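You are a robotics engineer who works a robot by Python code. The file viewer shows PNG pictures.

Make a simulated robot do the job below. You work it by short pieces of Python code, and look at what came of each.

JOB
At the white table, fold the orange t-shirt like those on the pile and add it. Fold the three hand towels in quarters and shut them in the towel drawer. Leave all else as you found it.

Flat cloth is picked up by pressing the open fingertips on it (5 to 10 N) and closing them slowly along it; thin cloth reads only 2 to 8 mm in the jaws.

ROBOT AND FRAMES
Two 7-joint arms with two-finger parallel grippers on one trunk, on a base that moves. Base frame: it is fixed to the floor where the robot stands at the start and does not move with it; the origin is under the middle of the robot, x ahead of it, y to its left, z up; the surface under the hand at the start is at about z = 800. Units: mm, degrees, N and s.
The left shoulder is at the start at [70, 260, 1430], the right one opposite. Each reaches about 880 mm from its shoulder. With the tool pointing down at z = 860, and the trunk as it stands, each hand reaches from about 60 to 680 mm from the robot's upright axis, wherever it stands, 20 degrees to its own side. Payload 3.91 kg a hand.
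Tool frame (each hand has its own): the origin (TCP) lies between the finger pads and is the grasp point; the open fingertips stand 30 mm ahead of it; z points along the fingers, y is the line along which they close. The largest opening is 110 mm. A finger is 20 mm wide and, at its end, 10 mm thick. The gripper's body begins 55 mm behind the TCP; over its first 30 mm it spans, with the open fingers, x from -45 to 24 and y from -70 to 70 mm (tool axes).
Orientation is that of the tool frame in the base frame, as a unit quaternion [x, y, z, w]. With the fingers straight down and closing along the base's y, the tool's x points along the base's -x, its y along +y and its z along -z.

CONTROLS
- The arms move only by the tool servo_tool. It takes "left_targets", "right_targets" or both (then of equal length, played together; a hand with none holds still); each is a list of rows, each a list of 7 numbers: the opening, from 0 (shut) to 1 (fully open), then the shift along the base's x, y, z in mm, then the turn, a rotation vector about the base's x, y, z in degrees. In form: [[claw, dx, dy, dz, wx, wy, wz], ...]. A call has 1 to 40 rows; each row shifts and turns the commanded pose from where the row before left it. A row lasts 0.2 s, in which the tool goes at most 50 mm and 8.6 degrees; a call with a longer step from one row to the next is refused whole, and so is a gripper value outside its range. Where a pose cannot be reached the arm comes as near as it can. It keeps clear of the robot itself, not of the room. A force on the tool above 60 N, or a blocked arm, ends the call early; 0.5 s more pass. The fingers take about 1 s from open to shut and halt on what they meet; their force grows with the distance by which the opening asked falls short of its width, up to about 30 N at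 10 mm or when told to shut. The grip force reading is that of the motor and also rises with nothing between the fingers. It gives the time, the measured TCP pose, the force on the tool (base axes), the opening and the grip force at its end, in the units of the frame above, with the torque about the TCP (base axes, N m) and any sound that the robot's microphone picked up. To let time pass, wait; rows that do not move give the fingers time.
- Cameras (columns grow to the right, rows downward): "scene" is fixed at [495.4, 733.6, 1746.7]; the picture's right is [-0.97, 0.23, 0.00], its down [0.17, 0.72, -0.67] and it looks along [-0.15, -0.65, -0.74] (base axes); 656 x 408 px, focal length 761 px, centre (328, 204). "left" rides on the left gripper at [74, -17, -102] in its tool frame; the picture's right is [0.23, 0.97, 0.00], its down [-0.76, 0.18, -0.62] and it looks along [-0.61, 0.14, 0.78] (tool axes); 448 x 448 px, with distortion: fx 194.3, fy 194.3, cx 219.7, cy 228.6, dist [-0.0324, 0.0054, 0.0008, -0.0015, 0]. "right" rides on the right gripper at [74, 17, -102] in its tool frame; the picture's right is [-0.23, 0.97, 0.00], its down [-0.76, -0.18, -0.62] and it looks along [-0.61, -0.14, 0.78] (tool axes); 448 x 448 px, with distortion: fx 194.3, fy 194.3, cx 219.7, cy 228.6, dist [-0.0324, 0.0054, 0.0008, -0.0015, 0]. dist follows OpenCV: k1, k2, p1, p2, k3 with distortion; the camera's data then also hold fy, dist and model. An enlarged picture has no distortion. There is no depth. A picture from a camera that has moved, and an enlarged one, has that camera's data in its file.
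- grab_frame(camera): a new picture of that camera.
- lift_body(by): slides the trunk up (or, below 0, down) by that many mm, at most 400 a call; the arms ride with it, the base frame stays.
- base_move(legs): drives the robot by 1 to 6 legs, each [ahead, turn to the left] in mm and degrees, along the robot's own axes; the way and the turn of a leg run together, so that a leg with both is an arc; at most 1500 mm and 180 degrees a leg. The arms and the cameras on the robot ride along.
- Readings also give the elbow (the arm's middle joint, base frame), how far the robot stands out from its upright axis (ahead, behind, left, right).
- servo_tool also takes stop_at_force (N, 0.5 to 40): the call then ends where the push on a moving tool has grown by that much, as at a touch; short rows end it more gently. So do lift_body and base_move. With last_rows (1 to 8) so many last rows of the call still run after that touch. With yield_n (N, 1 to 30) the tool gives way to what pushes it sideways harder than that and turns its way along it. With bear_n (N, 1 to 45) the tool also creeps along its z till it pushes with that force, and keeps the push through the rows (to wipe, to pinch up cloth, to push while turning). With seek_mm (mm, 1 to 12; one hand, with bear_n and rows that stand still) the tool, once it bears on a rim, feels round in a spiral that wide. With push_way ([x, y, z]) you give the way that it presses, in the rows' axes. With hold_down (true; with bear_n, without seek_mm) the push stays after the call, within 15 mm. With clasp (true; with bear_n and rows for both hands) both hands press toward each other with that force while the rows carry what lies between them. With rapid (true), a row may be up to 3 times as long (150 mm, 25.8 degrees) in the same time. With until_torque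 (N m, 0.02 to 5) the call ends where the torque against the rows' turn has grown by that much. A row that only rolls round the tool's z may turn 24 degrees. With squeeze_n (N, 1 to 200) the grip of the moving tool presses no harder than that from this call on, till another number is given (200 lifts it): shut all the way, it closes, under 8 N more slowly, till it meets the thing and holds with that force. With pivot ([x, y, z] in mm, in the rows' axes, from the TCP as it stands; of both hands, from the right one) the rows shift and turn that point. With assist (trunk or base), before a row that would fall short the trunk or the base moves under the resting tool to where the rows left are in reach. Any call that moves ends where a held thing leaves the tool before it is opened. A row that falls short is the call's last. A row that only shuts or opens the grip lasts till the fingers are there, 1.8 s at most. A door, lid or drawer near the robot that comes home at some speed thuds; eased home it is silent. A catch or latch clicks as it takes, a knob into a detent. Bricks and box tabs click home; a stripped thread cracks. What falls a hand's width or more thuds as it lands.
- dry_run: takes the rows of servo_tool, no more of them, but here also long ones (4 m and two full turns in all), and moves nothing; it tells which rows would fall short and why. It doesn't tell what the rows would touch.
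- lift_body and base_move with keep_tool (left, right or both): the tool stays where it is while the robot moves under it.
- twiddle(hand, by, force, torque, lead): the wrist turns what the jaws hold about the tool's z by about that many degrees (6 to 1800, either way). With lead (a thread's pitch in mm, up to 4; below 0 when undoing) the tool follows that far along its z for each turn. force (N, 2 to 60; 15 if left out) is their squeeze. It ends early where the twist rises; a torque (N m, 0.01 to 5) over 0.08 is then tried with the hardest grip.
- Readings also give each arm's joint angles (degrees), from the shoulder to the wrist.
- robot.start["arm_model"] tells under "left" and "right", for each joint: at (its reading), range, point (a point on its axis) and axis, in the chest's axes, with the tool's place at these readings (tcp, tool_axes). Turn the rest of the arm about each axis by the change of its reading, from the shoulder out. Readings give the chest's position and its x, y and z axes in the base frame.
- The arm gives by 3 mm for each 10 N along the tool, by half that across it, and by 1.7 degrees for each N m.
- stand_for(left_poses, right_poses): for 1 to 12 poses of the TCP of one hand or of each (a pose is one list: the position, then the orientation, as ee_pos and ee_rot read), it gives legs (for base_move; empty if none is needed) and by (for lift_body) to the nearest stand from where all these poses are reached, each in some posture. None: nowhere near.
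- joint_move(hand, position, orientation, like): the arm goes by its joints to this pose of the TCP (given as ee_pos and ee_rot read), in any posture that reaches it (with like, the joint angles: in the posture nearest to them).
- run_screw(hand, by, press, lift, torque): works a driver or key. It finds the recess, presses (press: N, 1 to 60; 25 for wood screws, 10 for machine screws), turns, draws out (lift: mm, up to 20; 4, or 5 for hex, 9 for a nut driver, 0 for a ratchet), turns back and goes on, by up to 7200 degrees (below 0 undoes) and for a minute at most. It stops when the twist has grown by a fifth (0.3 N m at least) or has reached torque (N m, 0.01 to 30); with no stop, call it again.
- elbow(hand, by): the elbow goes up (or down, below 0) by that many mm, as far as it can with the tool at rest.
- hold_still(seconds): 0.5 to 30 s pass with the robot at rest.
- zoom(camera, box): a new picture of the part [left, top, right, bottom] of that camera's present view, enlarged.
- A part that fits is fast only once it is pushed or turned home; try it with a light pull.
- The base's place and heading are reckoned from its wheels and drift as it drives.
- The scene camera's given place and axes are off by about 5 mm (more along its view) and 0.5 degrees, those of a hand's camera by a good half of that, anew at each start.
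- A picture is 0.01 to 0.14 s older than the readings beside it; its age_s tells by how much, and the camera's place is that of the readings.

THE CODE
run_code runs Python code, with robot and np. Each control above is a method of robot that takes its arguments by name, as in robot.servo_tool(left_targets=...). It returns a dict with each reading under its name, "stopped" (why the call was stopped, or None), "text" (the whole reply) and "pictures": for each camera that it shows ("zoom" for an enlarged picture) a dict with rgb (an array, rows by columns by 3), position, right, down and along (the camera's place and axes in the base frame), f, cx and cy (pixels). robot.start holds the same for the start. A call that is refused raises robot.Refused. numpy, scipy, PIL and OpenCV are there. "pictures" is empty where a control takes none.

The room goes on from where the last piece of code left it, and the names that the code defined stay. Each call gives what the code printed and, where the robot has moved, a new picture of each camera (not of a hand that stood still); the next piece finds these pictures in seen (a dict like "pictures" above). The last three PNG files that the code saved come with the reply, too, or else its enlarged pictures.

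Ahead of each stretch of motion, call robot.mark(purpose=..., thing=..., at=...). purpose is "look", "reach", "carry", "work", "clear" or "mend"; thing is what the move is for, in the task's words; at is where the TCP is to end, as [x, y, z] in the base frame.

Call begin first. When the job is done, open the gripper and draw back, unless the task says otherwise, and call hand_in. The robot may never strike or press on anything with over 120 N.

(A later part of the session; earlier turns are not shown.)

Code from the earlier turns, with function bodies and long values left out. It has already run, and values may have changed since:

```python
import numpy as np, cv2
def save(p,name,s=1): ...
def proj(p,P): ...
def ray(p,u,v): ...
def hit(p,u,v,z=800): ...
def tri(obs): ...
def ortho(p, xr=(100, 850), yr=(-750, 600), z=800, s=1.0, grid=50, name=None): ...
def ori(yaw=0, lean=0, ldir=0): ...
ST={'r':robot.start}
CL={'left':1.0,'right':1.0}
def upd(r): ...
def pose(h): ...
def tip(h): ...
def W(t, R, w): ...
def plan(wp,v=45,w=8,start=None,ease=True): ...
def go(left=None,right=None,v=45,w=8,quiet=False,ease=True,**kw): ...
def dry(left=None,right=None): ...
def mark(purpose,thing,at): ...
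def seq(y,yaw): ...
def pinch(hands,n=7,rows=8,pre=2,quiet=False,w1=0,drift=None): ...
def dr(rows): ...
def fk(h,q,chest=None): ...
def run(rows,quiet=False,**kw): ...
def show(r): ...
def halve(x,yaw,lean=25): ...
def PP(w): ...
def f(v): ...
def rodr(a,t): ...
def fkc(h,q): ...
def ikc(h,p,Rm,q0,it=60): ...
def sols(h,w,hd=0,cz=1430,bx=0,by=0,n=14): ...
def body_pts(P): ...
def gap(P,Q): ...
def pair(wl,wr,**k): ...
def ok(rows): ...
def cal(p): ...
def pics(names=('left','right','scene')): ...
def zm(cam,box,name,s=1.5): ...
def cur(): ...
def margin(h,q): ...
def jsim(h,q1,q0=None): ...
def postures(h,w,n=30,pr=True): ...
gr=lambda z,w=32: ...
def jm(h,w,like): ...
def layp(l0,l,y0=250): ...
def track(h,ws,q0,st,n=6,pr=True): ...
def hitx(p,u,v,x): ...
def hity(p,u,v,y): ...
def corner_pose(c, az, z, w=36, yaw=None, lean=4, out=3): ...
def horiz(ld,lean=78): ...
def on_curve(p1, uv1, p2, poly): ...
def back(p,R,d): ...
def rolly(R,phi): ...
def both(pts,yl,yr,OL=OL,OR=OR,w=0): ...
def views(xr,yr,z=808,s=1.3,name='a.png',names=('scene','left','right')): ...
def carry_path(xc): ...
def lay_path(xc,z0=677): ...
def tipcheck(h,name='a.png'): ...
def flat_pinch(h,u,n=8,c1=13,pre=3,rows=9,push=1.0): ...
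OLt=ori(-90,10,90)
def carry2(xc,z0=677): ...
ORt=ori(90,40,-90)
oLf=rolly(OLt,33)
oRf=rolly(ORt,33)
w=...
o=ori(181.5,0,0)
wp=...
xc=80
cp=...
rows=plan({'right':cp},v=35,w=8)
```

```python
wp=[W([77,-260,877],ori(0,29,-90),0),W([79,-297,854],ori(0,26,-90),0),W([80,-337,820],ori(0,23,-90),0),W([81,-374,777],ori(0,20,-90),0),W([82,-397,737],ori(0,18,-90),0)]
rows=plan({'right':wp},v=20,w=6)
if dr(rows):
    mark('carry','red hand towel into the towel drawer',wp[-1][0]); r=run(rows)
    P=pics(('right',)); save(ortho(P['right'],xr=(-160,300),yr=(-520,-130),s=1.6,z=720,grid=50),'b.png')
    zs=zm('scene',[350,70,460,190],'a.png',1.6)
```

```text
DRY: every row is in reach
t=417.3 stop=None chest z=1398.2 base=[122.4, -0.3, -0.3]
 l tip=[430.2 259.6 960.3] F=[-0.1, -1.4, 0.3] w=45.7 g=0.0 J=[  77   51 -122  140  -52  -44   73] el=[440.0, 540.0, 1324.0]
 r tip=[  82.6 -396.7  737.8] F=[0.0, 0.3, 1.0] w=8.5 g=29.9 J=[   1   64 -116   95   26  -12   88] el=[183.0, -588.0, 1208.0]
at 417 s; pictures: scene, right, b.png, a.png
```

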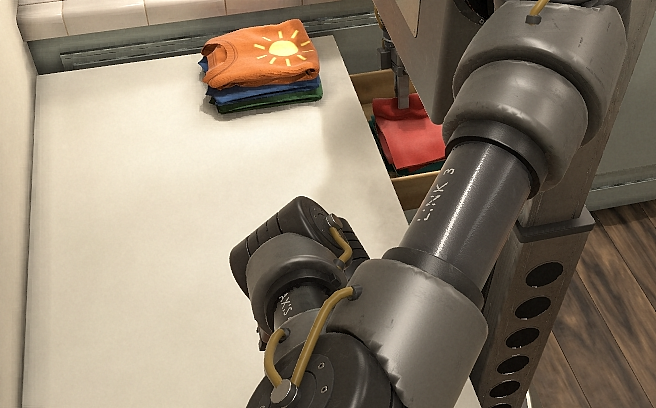

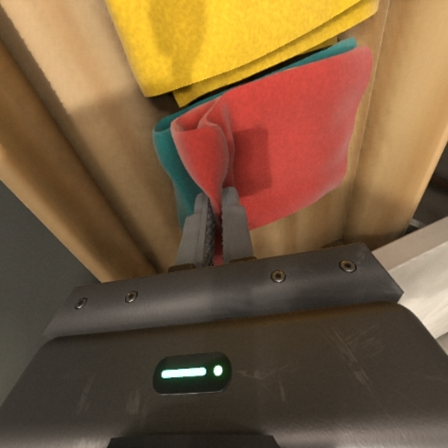

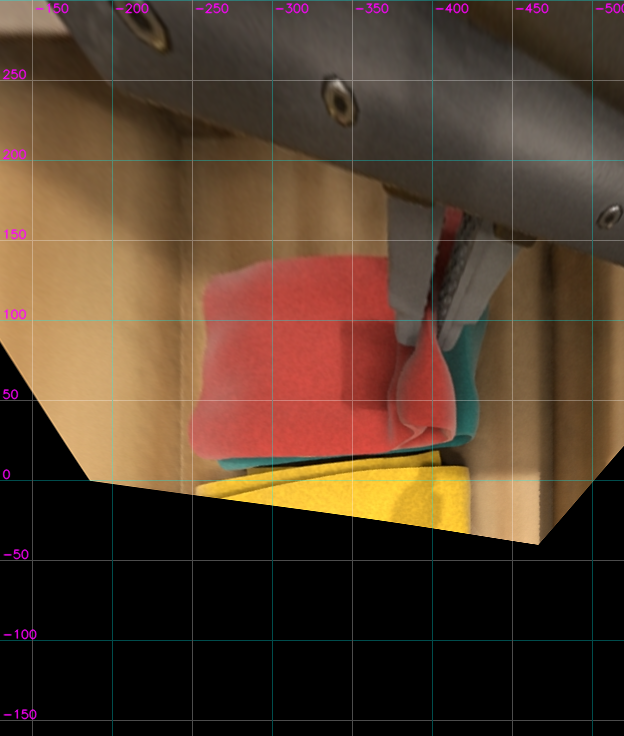

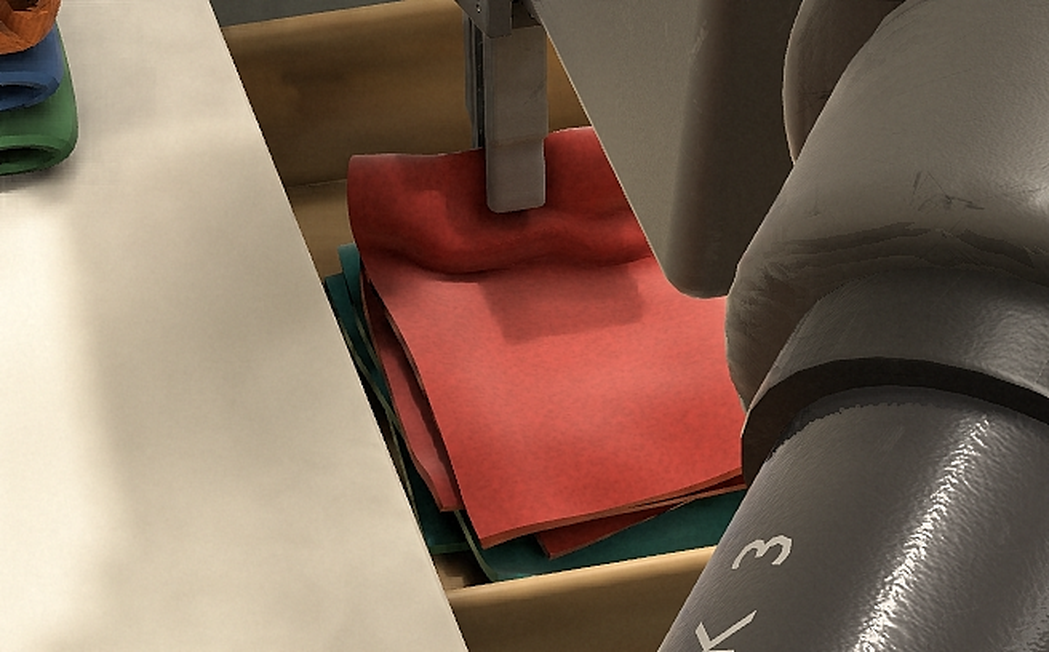

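```python
wp=[W([82,-410,733],ori(0,22,-90),0),W([82,-421,728],ori(0,26,-90),0)]
rows=plan({'right':wp},v=9,w=4)
if dr(rows):
    mark('carry','red hand towel into the towel drawer',wp[-1][0]); r=run(rows)
    P=pics(('right',)); save(P['right'],'b.png',2)
    zs=zm('scene',[350,70,460,190],'a.png',1.6)
```

```text
DRY: every row is in reach
t=418.8 stop=None chest z=1397.3 base=[122.3, -0.3, -0.3]
 l tip=[430.3 259.7 960.3] F=[0.0, -1.4, 0.2] w=45.7 g=0.0 J=[  77   51 -122  141  -52  -44   73] el=[441.0, 540.0, 1324.0]
 r tip=[  81.  -421.3  727.9] F=[-0.2, 0.6, 0.0] w=8.5 g=29.5 J=[   1   64 -118   84   27    4   93] el=[184.0, -587.0, 1204.0]
at 419 s; pictures: scene, right, b.png, a.png
```

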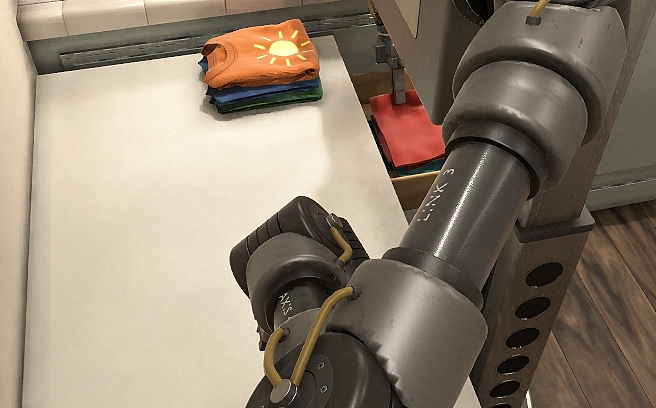

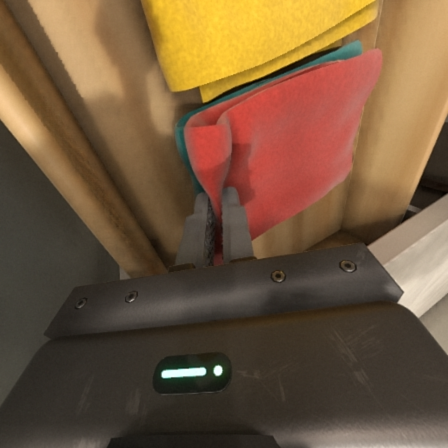

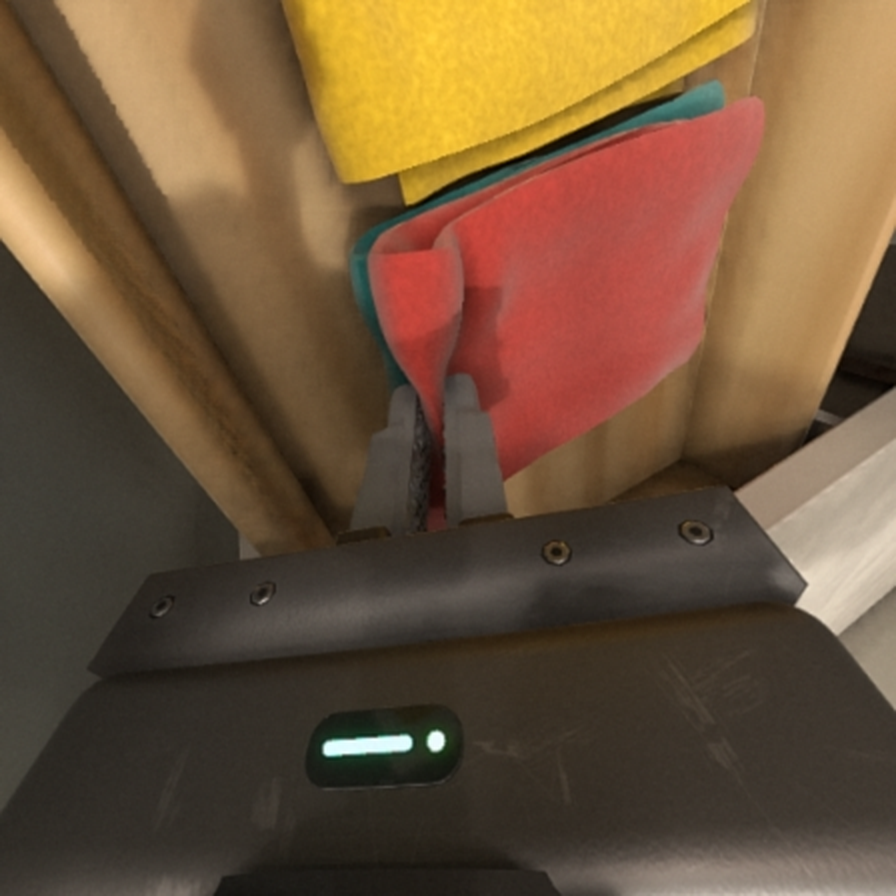

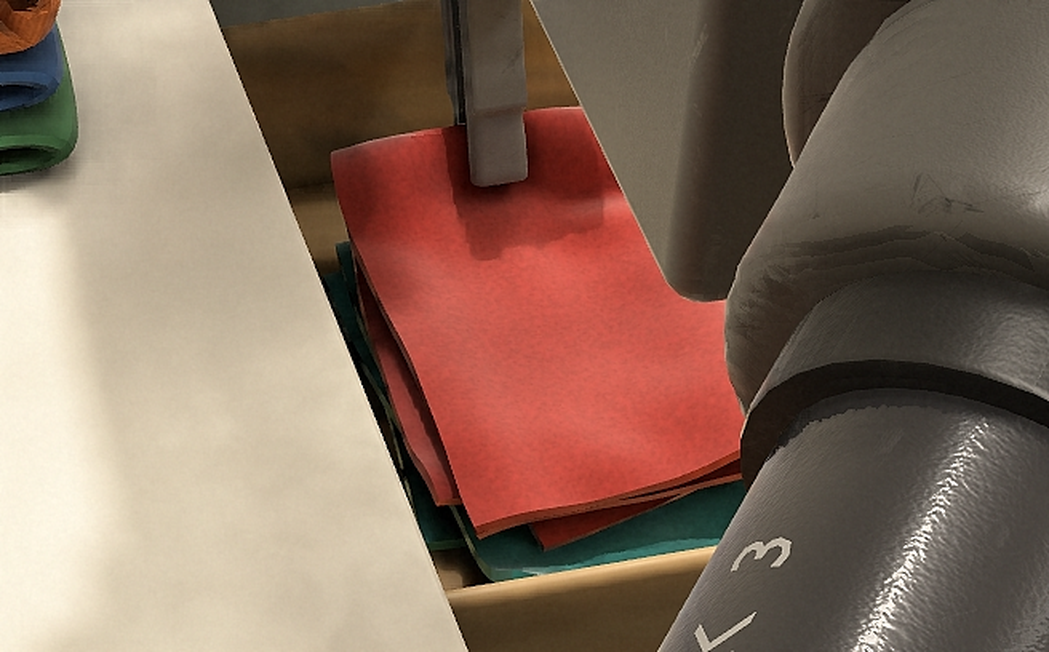

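```python
wp1=[W([82,-428,730],ori(0,26,-90),28),W([82,-443,762],ori(0,26,-90),30),W([70,-425,835],ori(5,22,-90),30)]
rows=plan({'right':wp1},v=[3,16,30])
if dr(rows):
    mark('clear','red hand towel',wp1[-1][0]); r=run(rows)
    zr=zm('right',[100,0,340,240],'b.png',2)
    zs=zm('scene',[350,70,460,190],'a.png',1.6)
```

```text
DRY: every row is in reach
t=421.1 stop=None chest z=1397.3 base=[122.3, -0.3, -0.3]
 l tip=[430.1 259.5 960.3] F=[-0.1, -1.4, 0.2] w=45.7 g=0.0 J=[  77   51 -122  141  -52  -44   73] el=[441.0, 540.0, 1324.0]
 r tip=[  70.4 -425.   834.7] F=[-0.5, 0.1, 0.3] w=28.8 g=0.1 J=[   0   79 -119  108   28   -5   76] el=[179.9, -626.0, 1297.0]
at 421 s; pictures: scene, right, b.png, a.png
```

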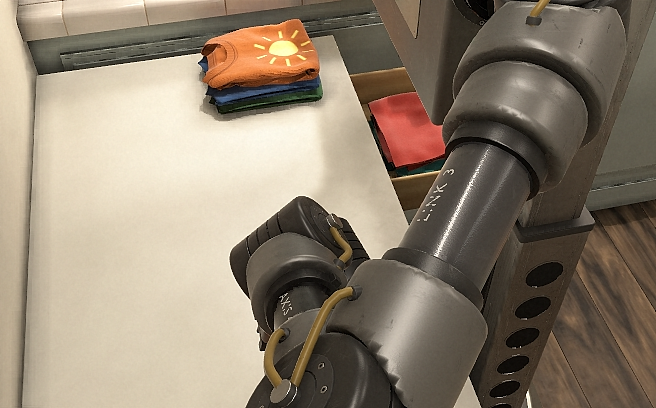

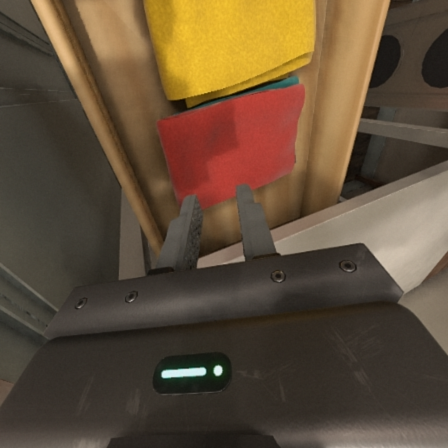

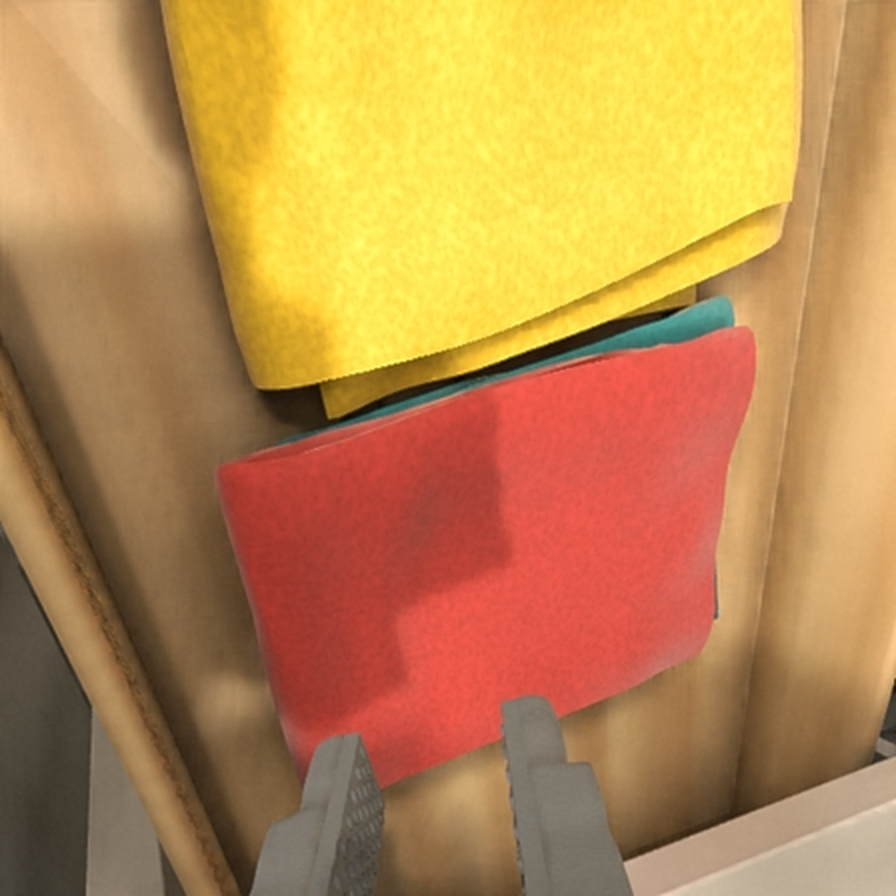

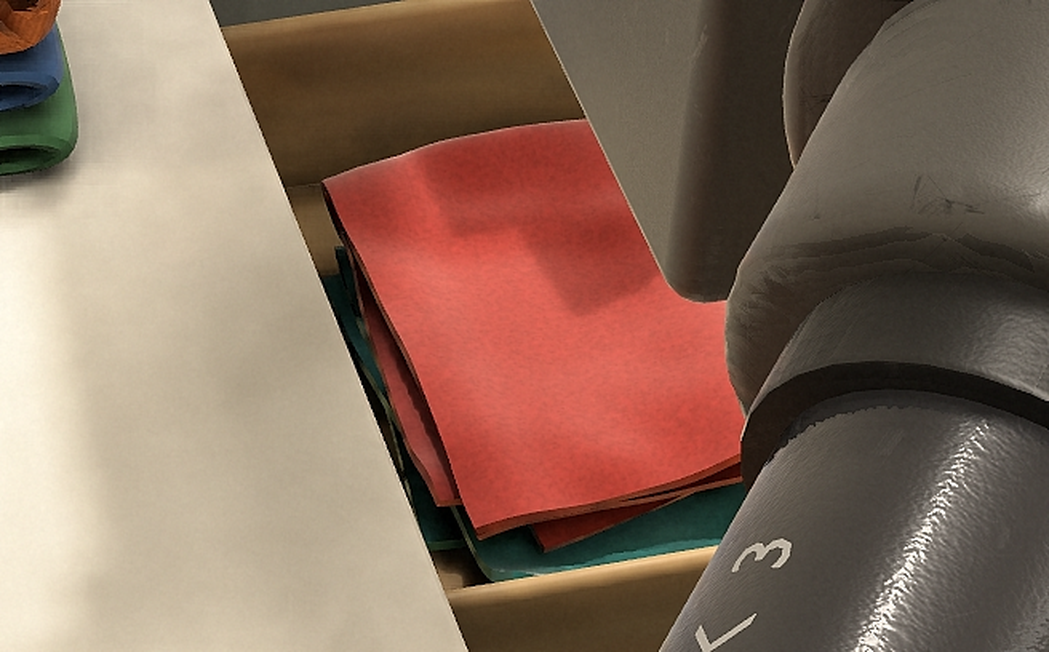

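```python
print('near corner',tri([(zs,477/1.6,527/1.6),(zr,700/2,655/2)]))
poly=[(218/2,470/2),(250/2,600/2),(280/2,720/2),(305/2,790/2)]
for uv in [(323,180),(420,148),(500,128),(580,120)]:
    print('fold',on_curve(zs,(uv[0]/1.6,uv[1]/1.6),zr,poly))
poly=[(700/2,655/2),(560/2,715/2),(385/2,785/2)]
for uv in [(430,400),(400,330),(360,255)]:
    print('side',on_curve(zs,(uv[0]/1.6,uv[1]/1.6),zr,poly))
# lower edge of the table top / apron above the drawer
for x in (183,190,200): print(x,hitx(zr,625/2,862/2,x),hitx(zr,890/2,762/2,x))
r=ST['r']; print({k:v for k,v in r.items() if 'out' in k or 'stand' in k})
for lean,yaw in [(30,90),(15,90),(20,0),(0,0),(0,90)]:
    o=ori(yaw,lean,180)
    w=[W([-150,-345,830],o,0),W([-215,-337,800],o,0),W([-215,-337,712],o,0),W([-50,-337,712],o,0),W([130,-337,712],ori(yaw,30,180),0)]
    print(lean,yaw,ok(plan({'right':w},v=45))[:400])
```

```text
near corner (array([ 134.7, -255.3,  713.1]), [3.1, 3.1])
fold (array([ 136.3, -447.8,  714.3]), 0.0)
fold (array([  97.7, -448.9,  722.1]), 0.1)
fold (array([  66.5, -447.5,  727.3]), 0.1)
fold (array([  35. , -445.6,  727. ]), 0.2)
side (array([ 134.5, -308.4,  725.2]), 0.2)
side (array([ 135.8, -344.1,  728.1]), 0.2)
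side (array([ 138.8, -386.3,  728.7]), 0.4)
183 [ 183.  -337.   775.4] [ 183.  -199.8  777.7]
190 [ 190.  -332.2  768.5] [ 190.  -189.9  770.8]
200 [ 200.  -325.3  758.6] [ 200.  -175.7  761. ]
{"right joints allow a turn about the tool's z of": [90.0, -250.0], 'stands out': [400.0, 280.0, 620.0, 700.0]}
30 90 right hand would fall short: row 18, 19 (row 18: the arm is stretched; short by 4.0 mm and 0.0 degrees; another posture of the arm reaches the last pose; with assist the robot looks for a place from which the rows are in reach)
15 90 every row is in reach
20 0 every row is in reach
0 0 every row is in reach
0 90 every row is in reach
at 421 s; pictures: scene
```

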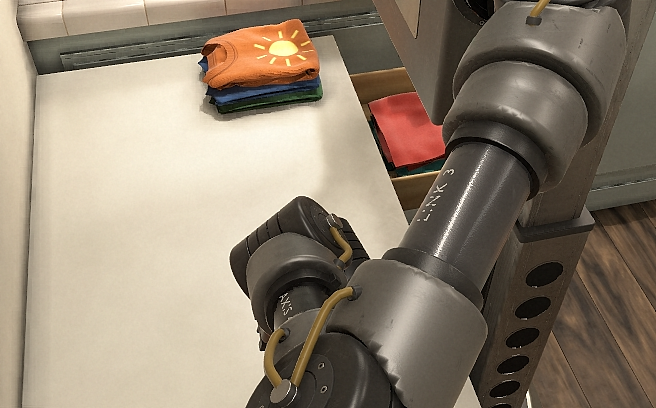

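```python
oD=ori(0,12,180)
wp=[W([-70,-375,845],ori(2,10,-110),12),W([-190,-340,825],ori(0,10,180),0),W([-222,-337,775],oD,0)]
rows=plan({'right':wp},v=[42,42,25])
full=plan({'right':wp+[W([-222,-337,706],oD,0),W([-50,-337,706],ori(0,18,180),0),W([135,-337,706],ori(0,28,180),0)]},v=45)
if dr(rows) and dr(full):
    mark('reach','towel drawer handle',wp[-1][0]); r=run(rows)
    P=pics(('right',)); save(P['right'],'a.png',2); save(ortho(P['right'],xr=(-330,-80),yr=(-500,-170),s=2.4,z=717,grid=25),'b.png')
```

```text
DRY: every row is in reach
DRY: every row is in reach
t=423.8 stop=None chest z=1398.1 base=[122.3, -0.3, -0.3]
 l tip=[430.4 259.5 960.3] F=[-0.1, -1.3, 0.0] w=45.7 g=0.1 J=[  77   51 -122  140  -52  -44   73] el=[440.0, 540.0, 1324.0]
 r tip=[-221.7 -337.7  774.8] F=[-0.1, 0.2, 0.8] w=0.0 g=23.5 J=[-54  25 -94  44  70 -10  74] el=[-95.0, -393.0, 1192.0]
at 424 s; pictures: scene, right, a.png, b.png
```

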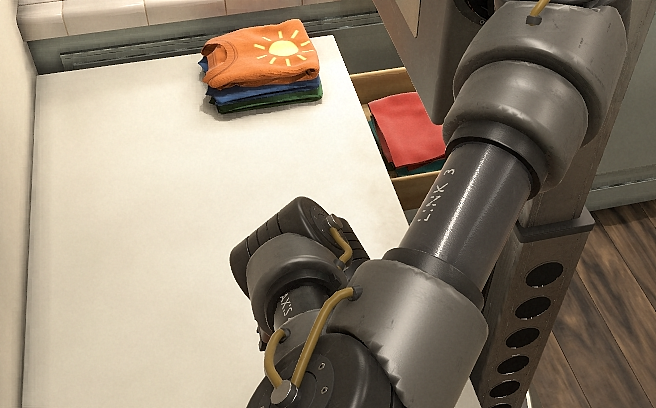

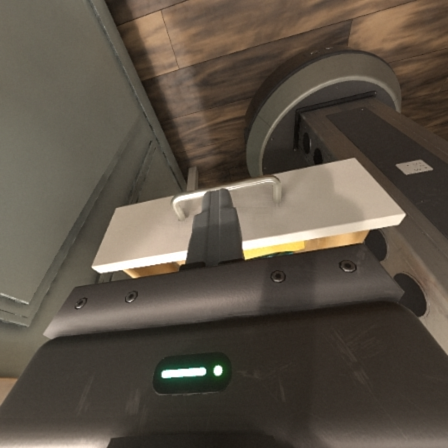

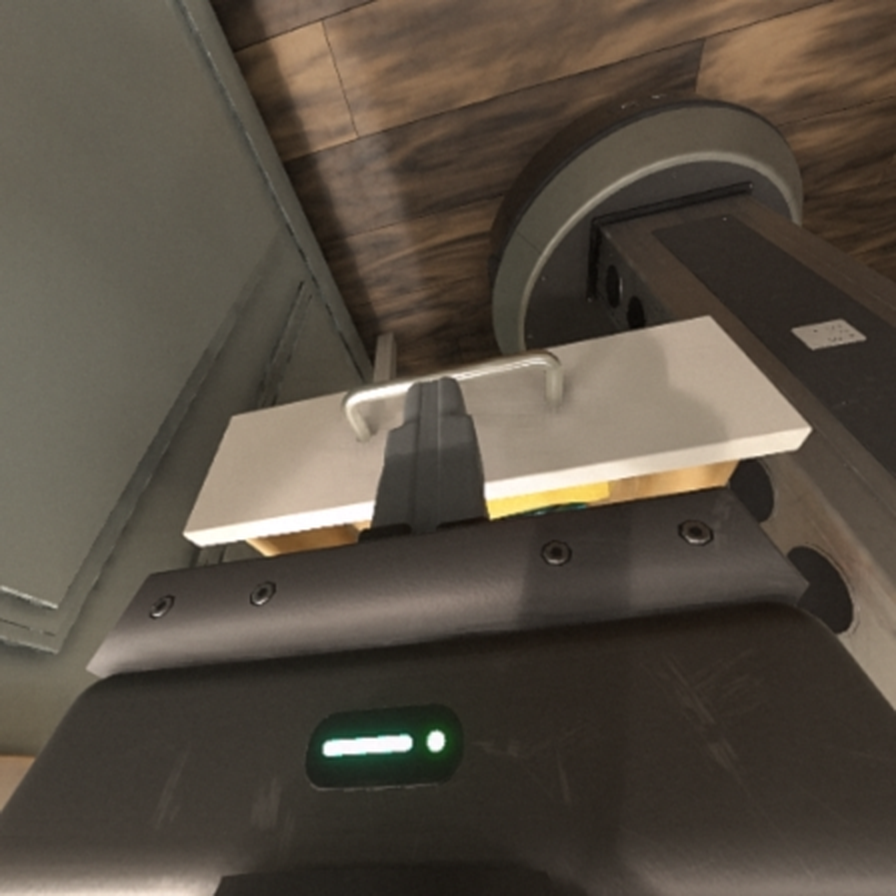

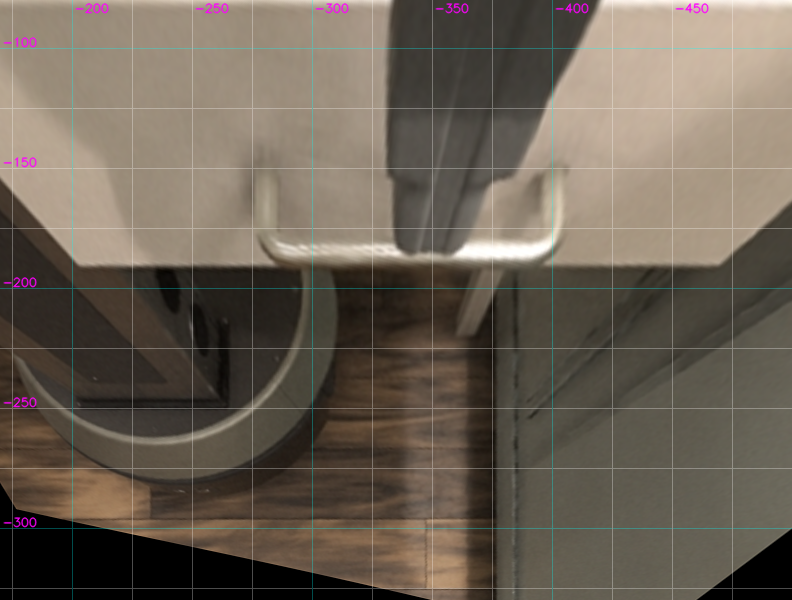

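```python
wp=[W([-217,-339,730],oD,0),W([-209,-339,706],oD,0),W([-190,-339,705],oD,0),W([-40,-339,705],ori(0,16,180),0),W([85,-339,705],ori(0,20,180),0),W([110,-339,705],ori(0,20,180),0)]
rows=plan({'right':wp},v=[22,14,8,26,26,12]); print(len(rows['right']))
if dr(rows):
    mark('work','towel drawer: push it shut',W([134,-339,705],ori(0,20,180),0)[0]); r=run(rows)
    P=pics(('right',)); save(P['right'],'a.png',2)
```

```text
20
DRY: every row is in reach
t=428.2 stop=None chest z=1397.6 base=[122.3, -0.3, -0.3]
 l tip=[429.2 259.4 960.8] F=[-0.1, -1.2, 0.2] w=45.7 g=0.0 J=[  77   51 -122  141  -52  -44   73] el=[441.0, 540.0, 1324.0]
 r tip=[ 102.1 -337.5  704.4] F=[-10.6, 0.7, -4.7] w=0.0 g=23.6 J=[-33  45 -77  91  48 -26  51] el=[42.0, -505.0, 1151.0]
at 428 s; pictures: scene, right, a.png
```

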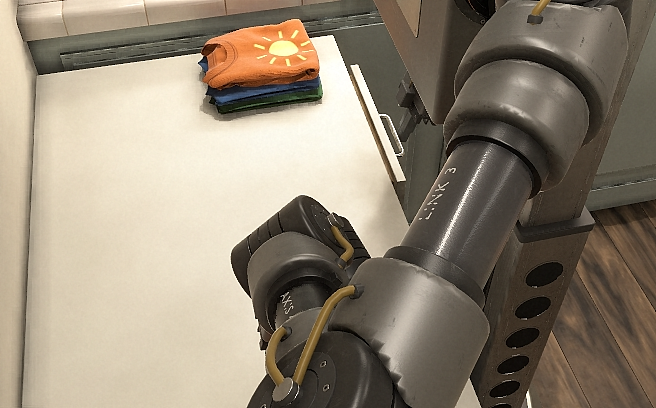

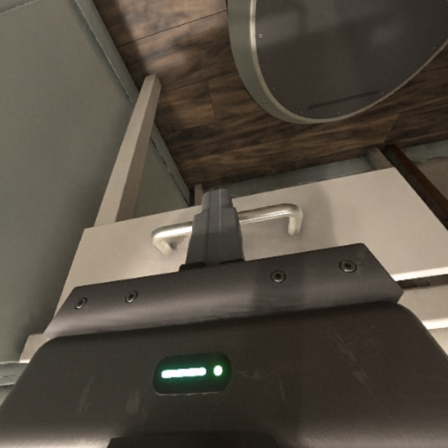

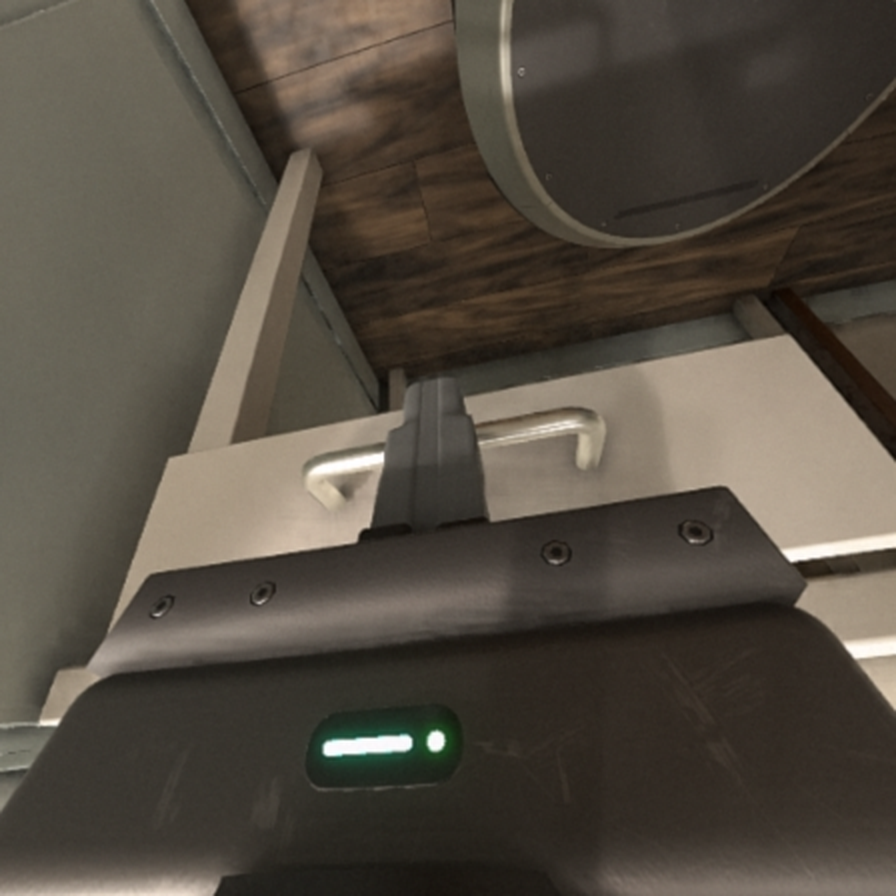

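```python
r=run({'right':[[0,4,0,0,0,0,0]]*11},stop_at_force=9)
zs=zm('scene',[320,40,440,220],'a.png',1.5)
```

```text
t=430.9 stop=stopped in row 11 (right hand): the force on the tool changed by as much as was asked; the commanded pose now lies on the row's line, as far along as the tool got chest z=1397.6 base=[122.6, -0.3, -0.2]
 l tip=[429.8 259.9 960.4] F=[-0.4, -1.2, 0.2] w=45.7 g=0.1 J=[  77   51 -122  140  -52  -44   73] el=[440.0, 540.0, 1324.0]
 r tip=[ 132.4 -337.8  704.3] F=[-2.4, -0.5, -0.4] w=0.0 g=23.0 J=[-30  46 -76  93  46 -29  51] el=[58.0, -511.0, 1148.0]
   heard : thud
   stopped in row 11 (right hand) : the force on the tool changed by as much as was asked; the commanded pose now lies on the row's line, as far along as the tool got
at 431 s; pictures: scene, right, a.png
```

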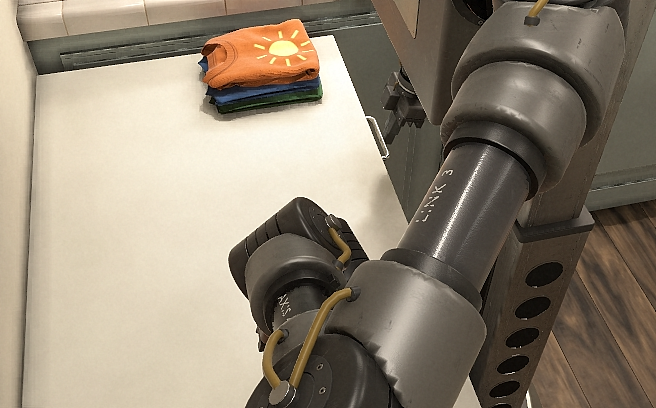

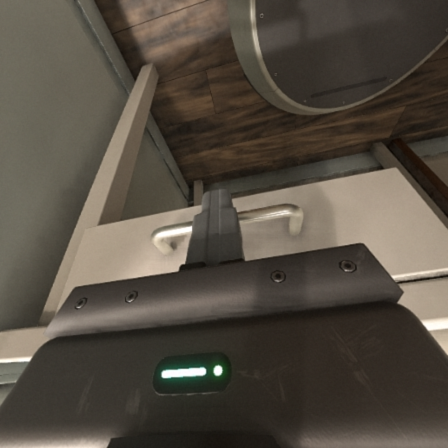

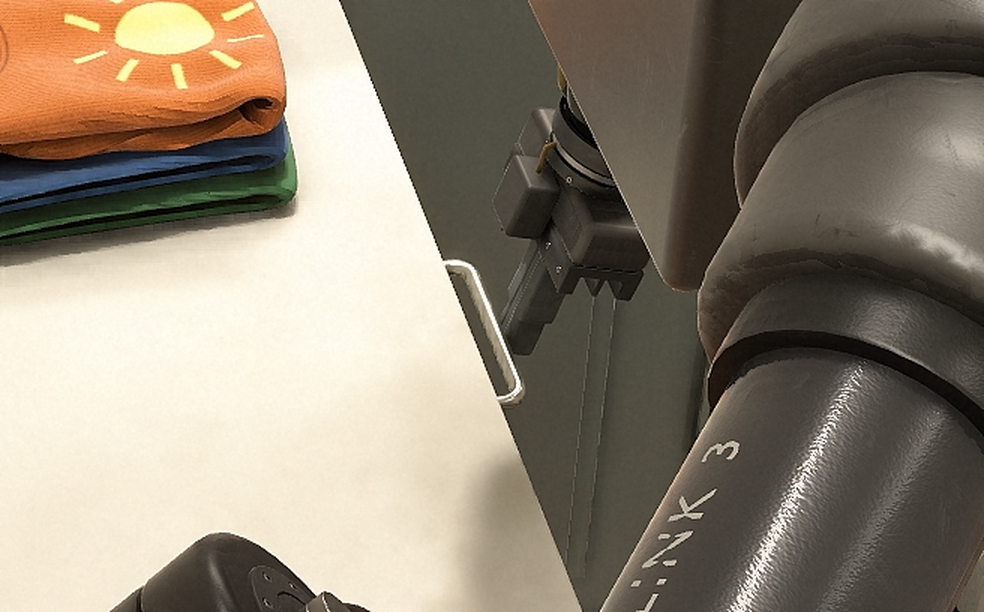

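```python
wr=[W([95,-339,712],ori(0,20,180),10),W([65,-345,790],ori(0,14,180),60),W([70,-365,870],ori(0,10,-120),100)]
rows=plan({'right':wr},v=[22,32,32]); 
if dr(rows):
    mark('clear','towel drawer',wr[-1][0]); r=run(rows)
P=pics(('scene','right'))
s0=robot.start['pictures']['scene']['rgb']; s1=P['scene']['rgb']
im=np.hstack([s0[40:220,330:430],s1[40:220,330:430]]); save(im,'a.png',5)
save(np.vstack([s0,s1]),'b.png',1.4)
zs=zm('scene',[185,5,340,125],'c.png',1.6)
```

```text
DRY: every row is in reach
t=433.1 stop=None chest z=1396.8 base=[122.3, -0.3, -0.3]
 l tip=[430.  259.5 960. ] F=[-0.1, -1.2, 0.2] w=45.7 g=0.1 J=[  77   51 -122  141  -52  -44   73] el=[441.0, 539.0, 1324.0]
 r tip=[  71.8 -365.7  870.8] F=[0.3, -0.3, 0.6] w=100.3 g=0.1 J=[-41  72 -82 126  47 -31  52] el=[101.0, -610.0, 1283.0]
at 433 s; pictures: scene, right, a.png, b.png, c.png
```

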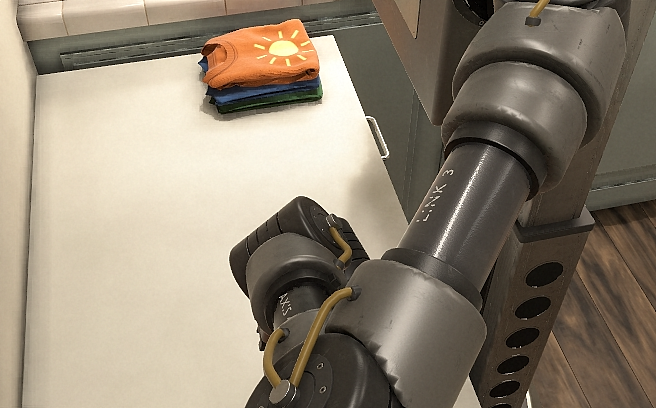

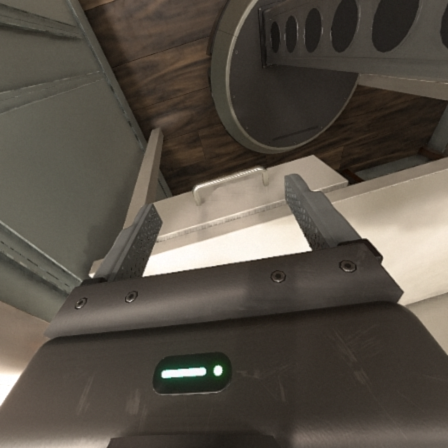

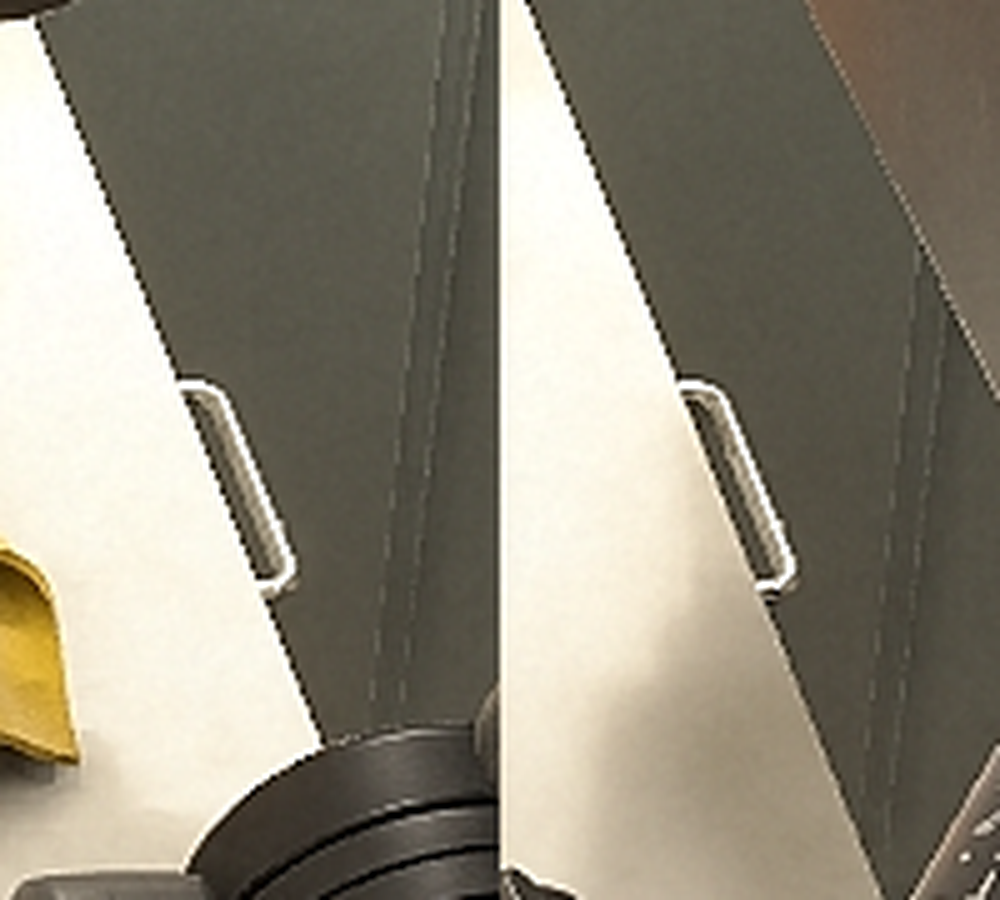

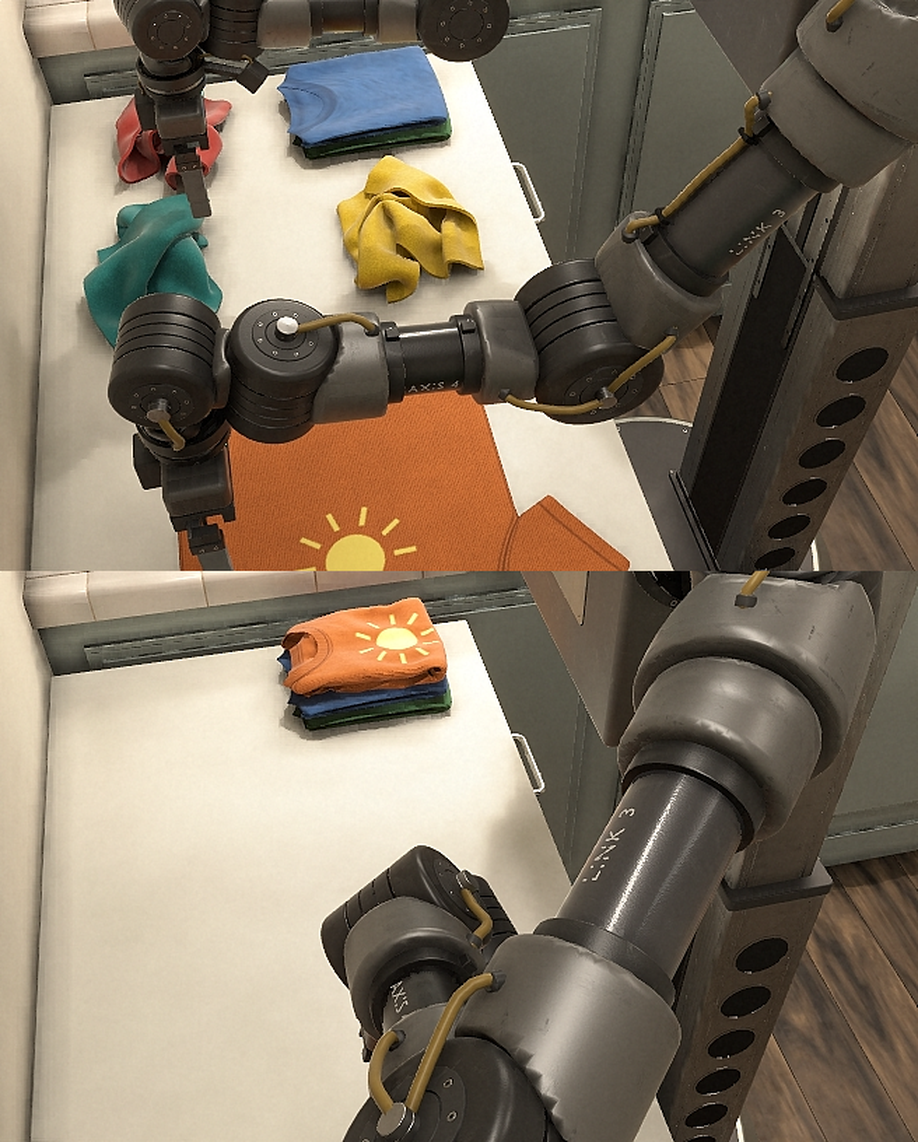

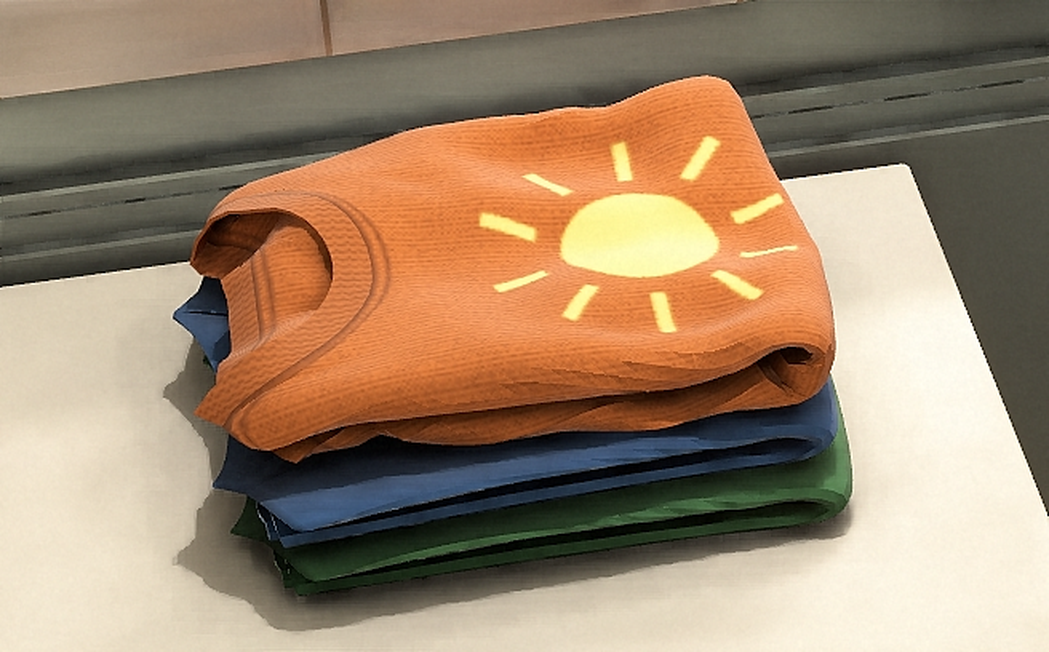

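Request:
hand_in()

```text
Handed in.
```

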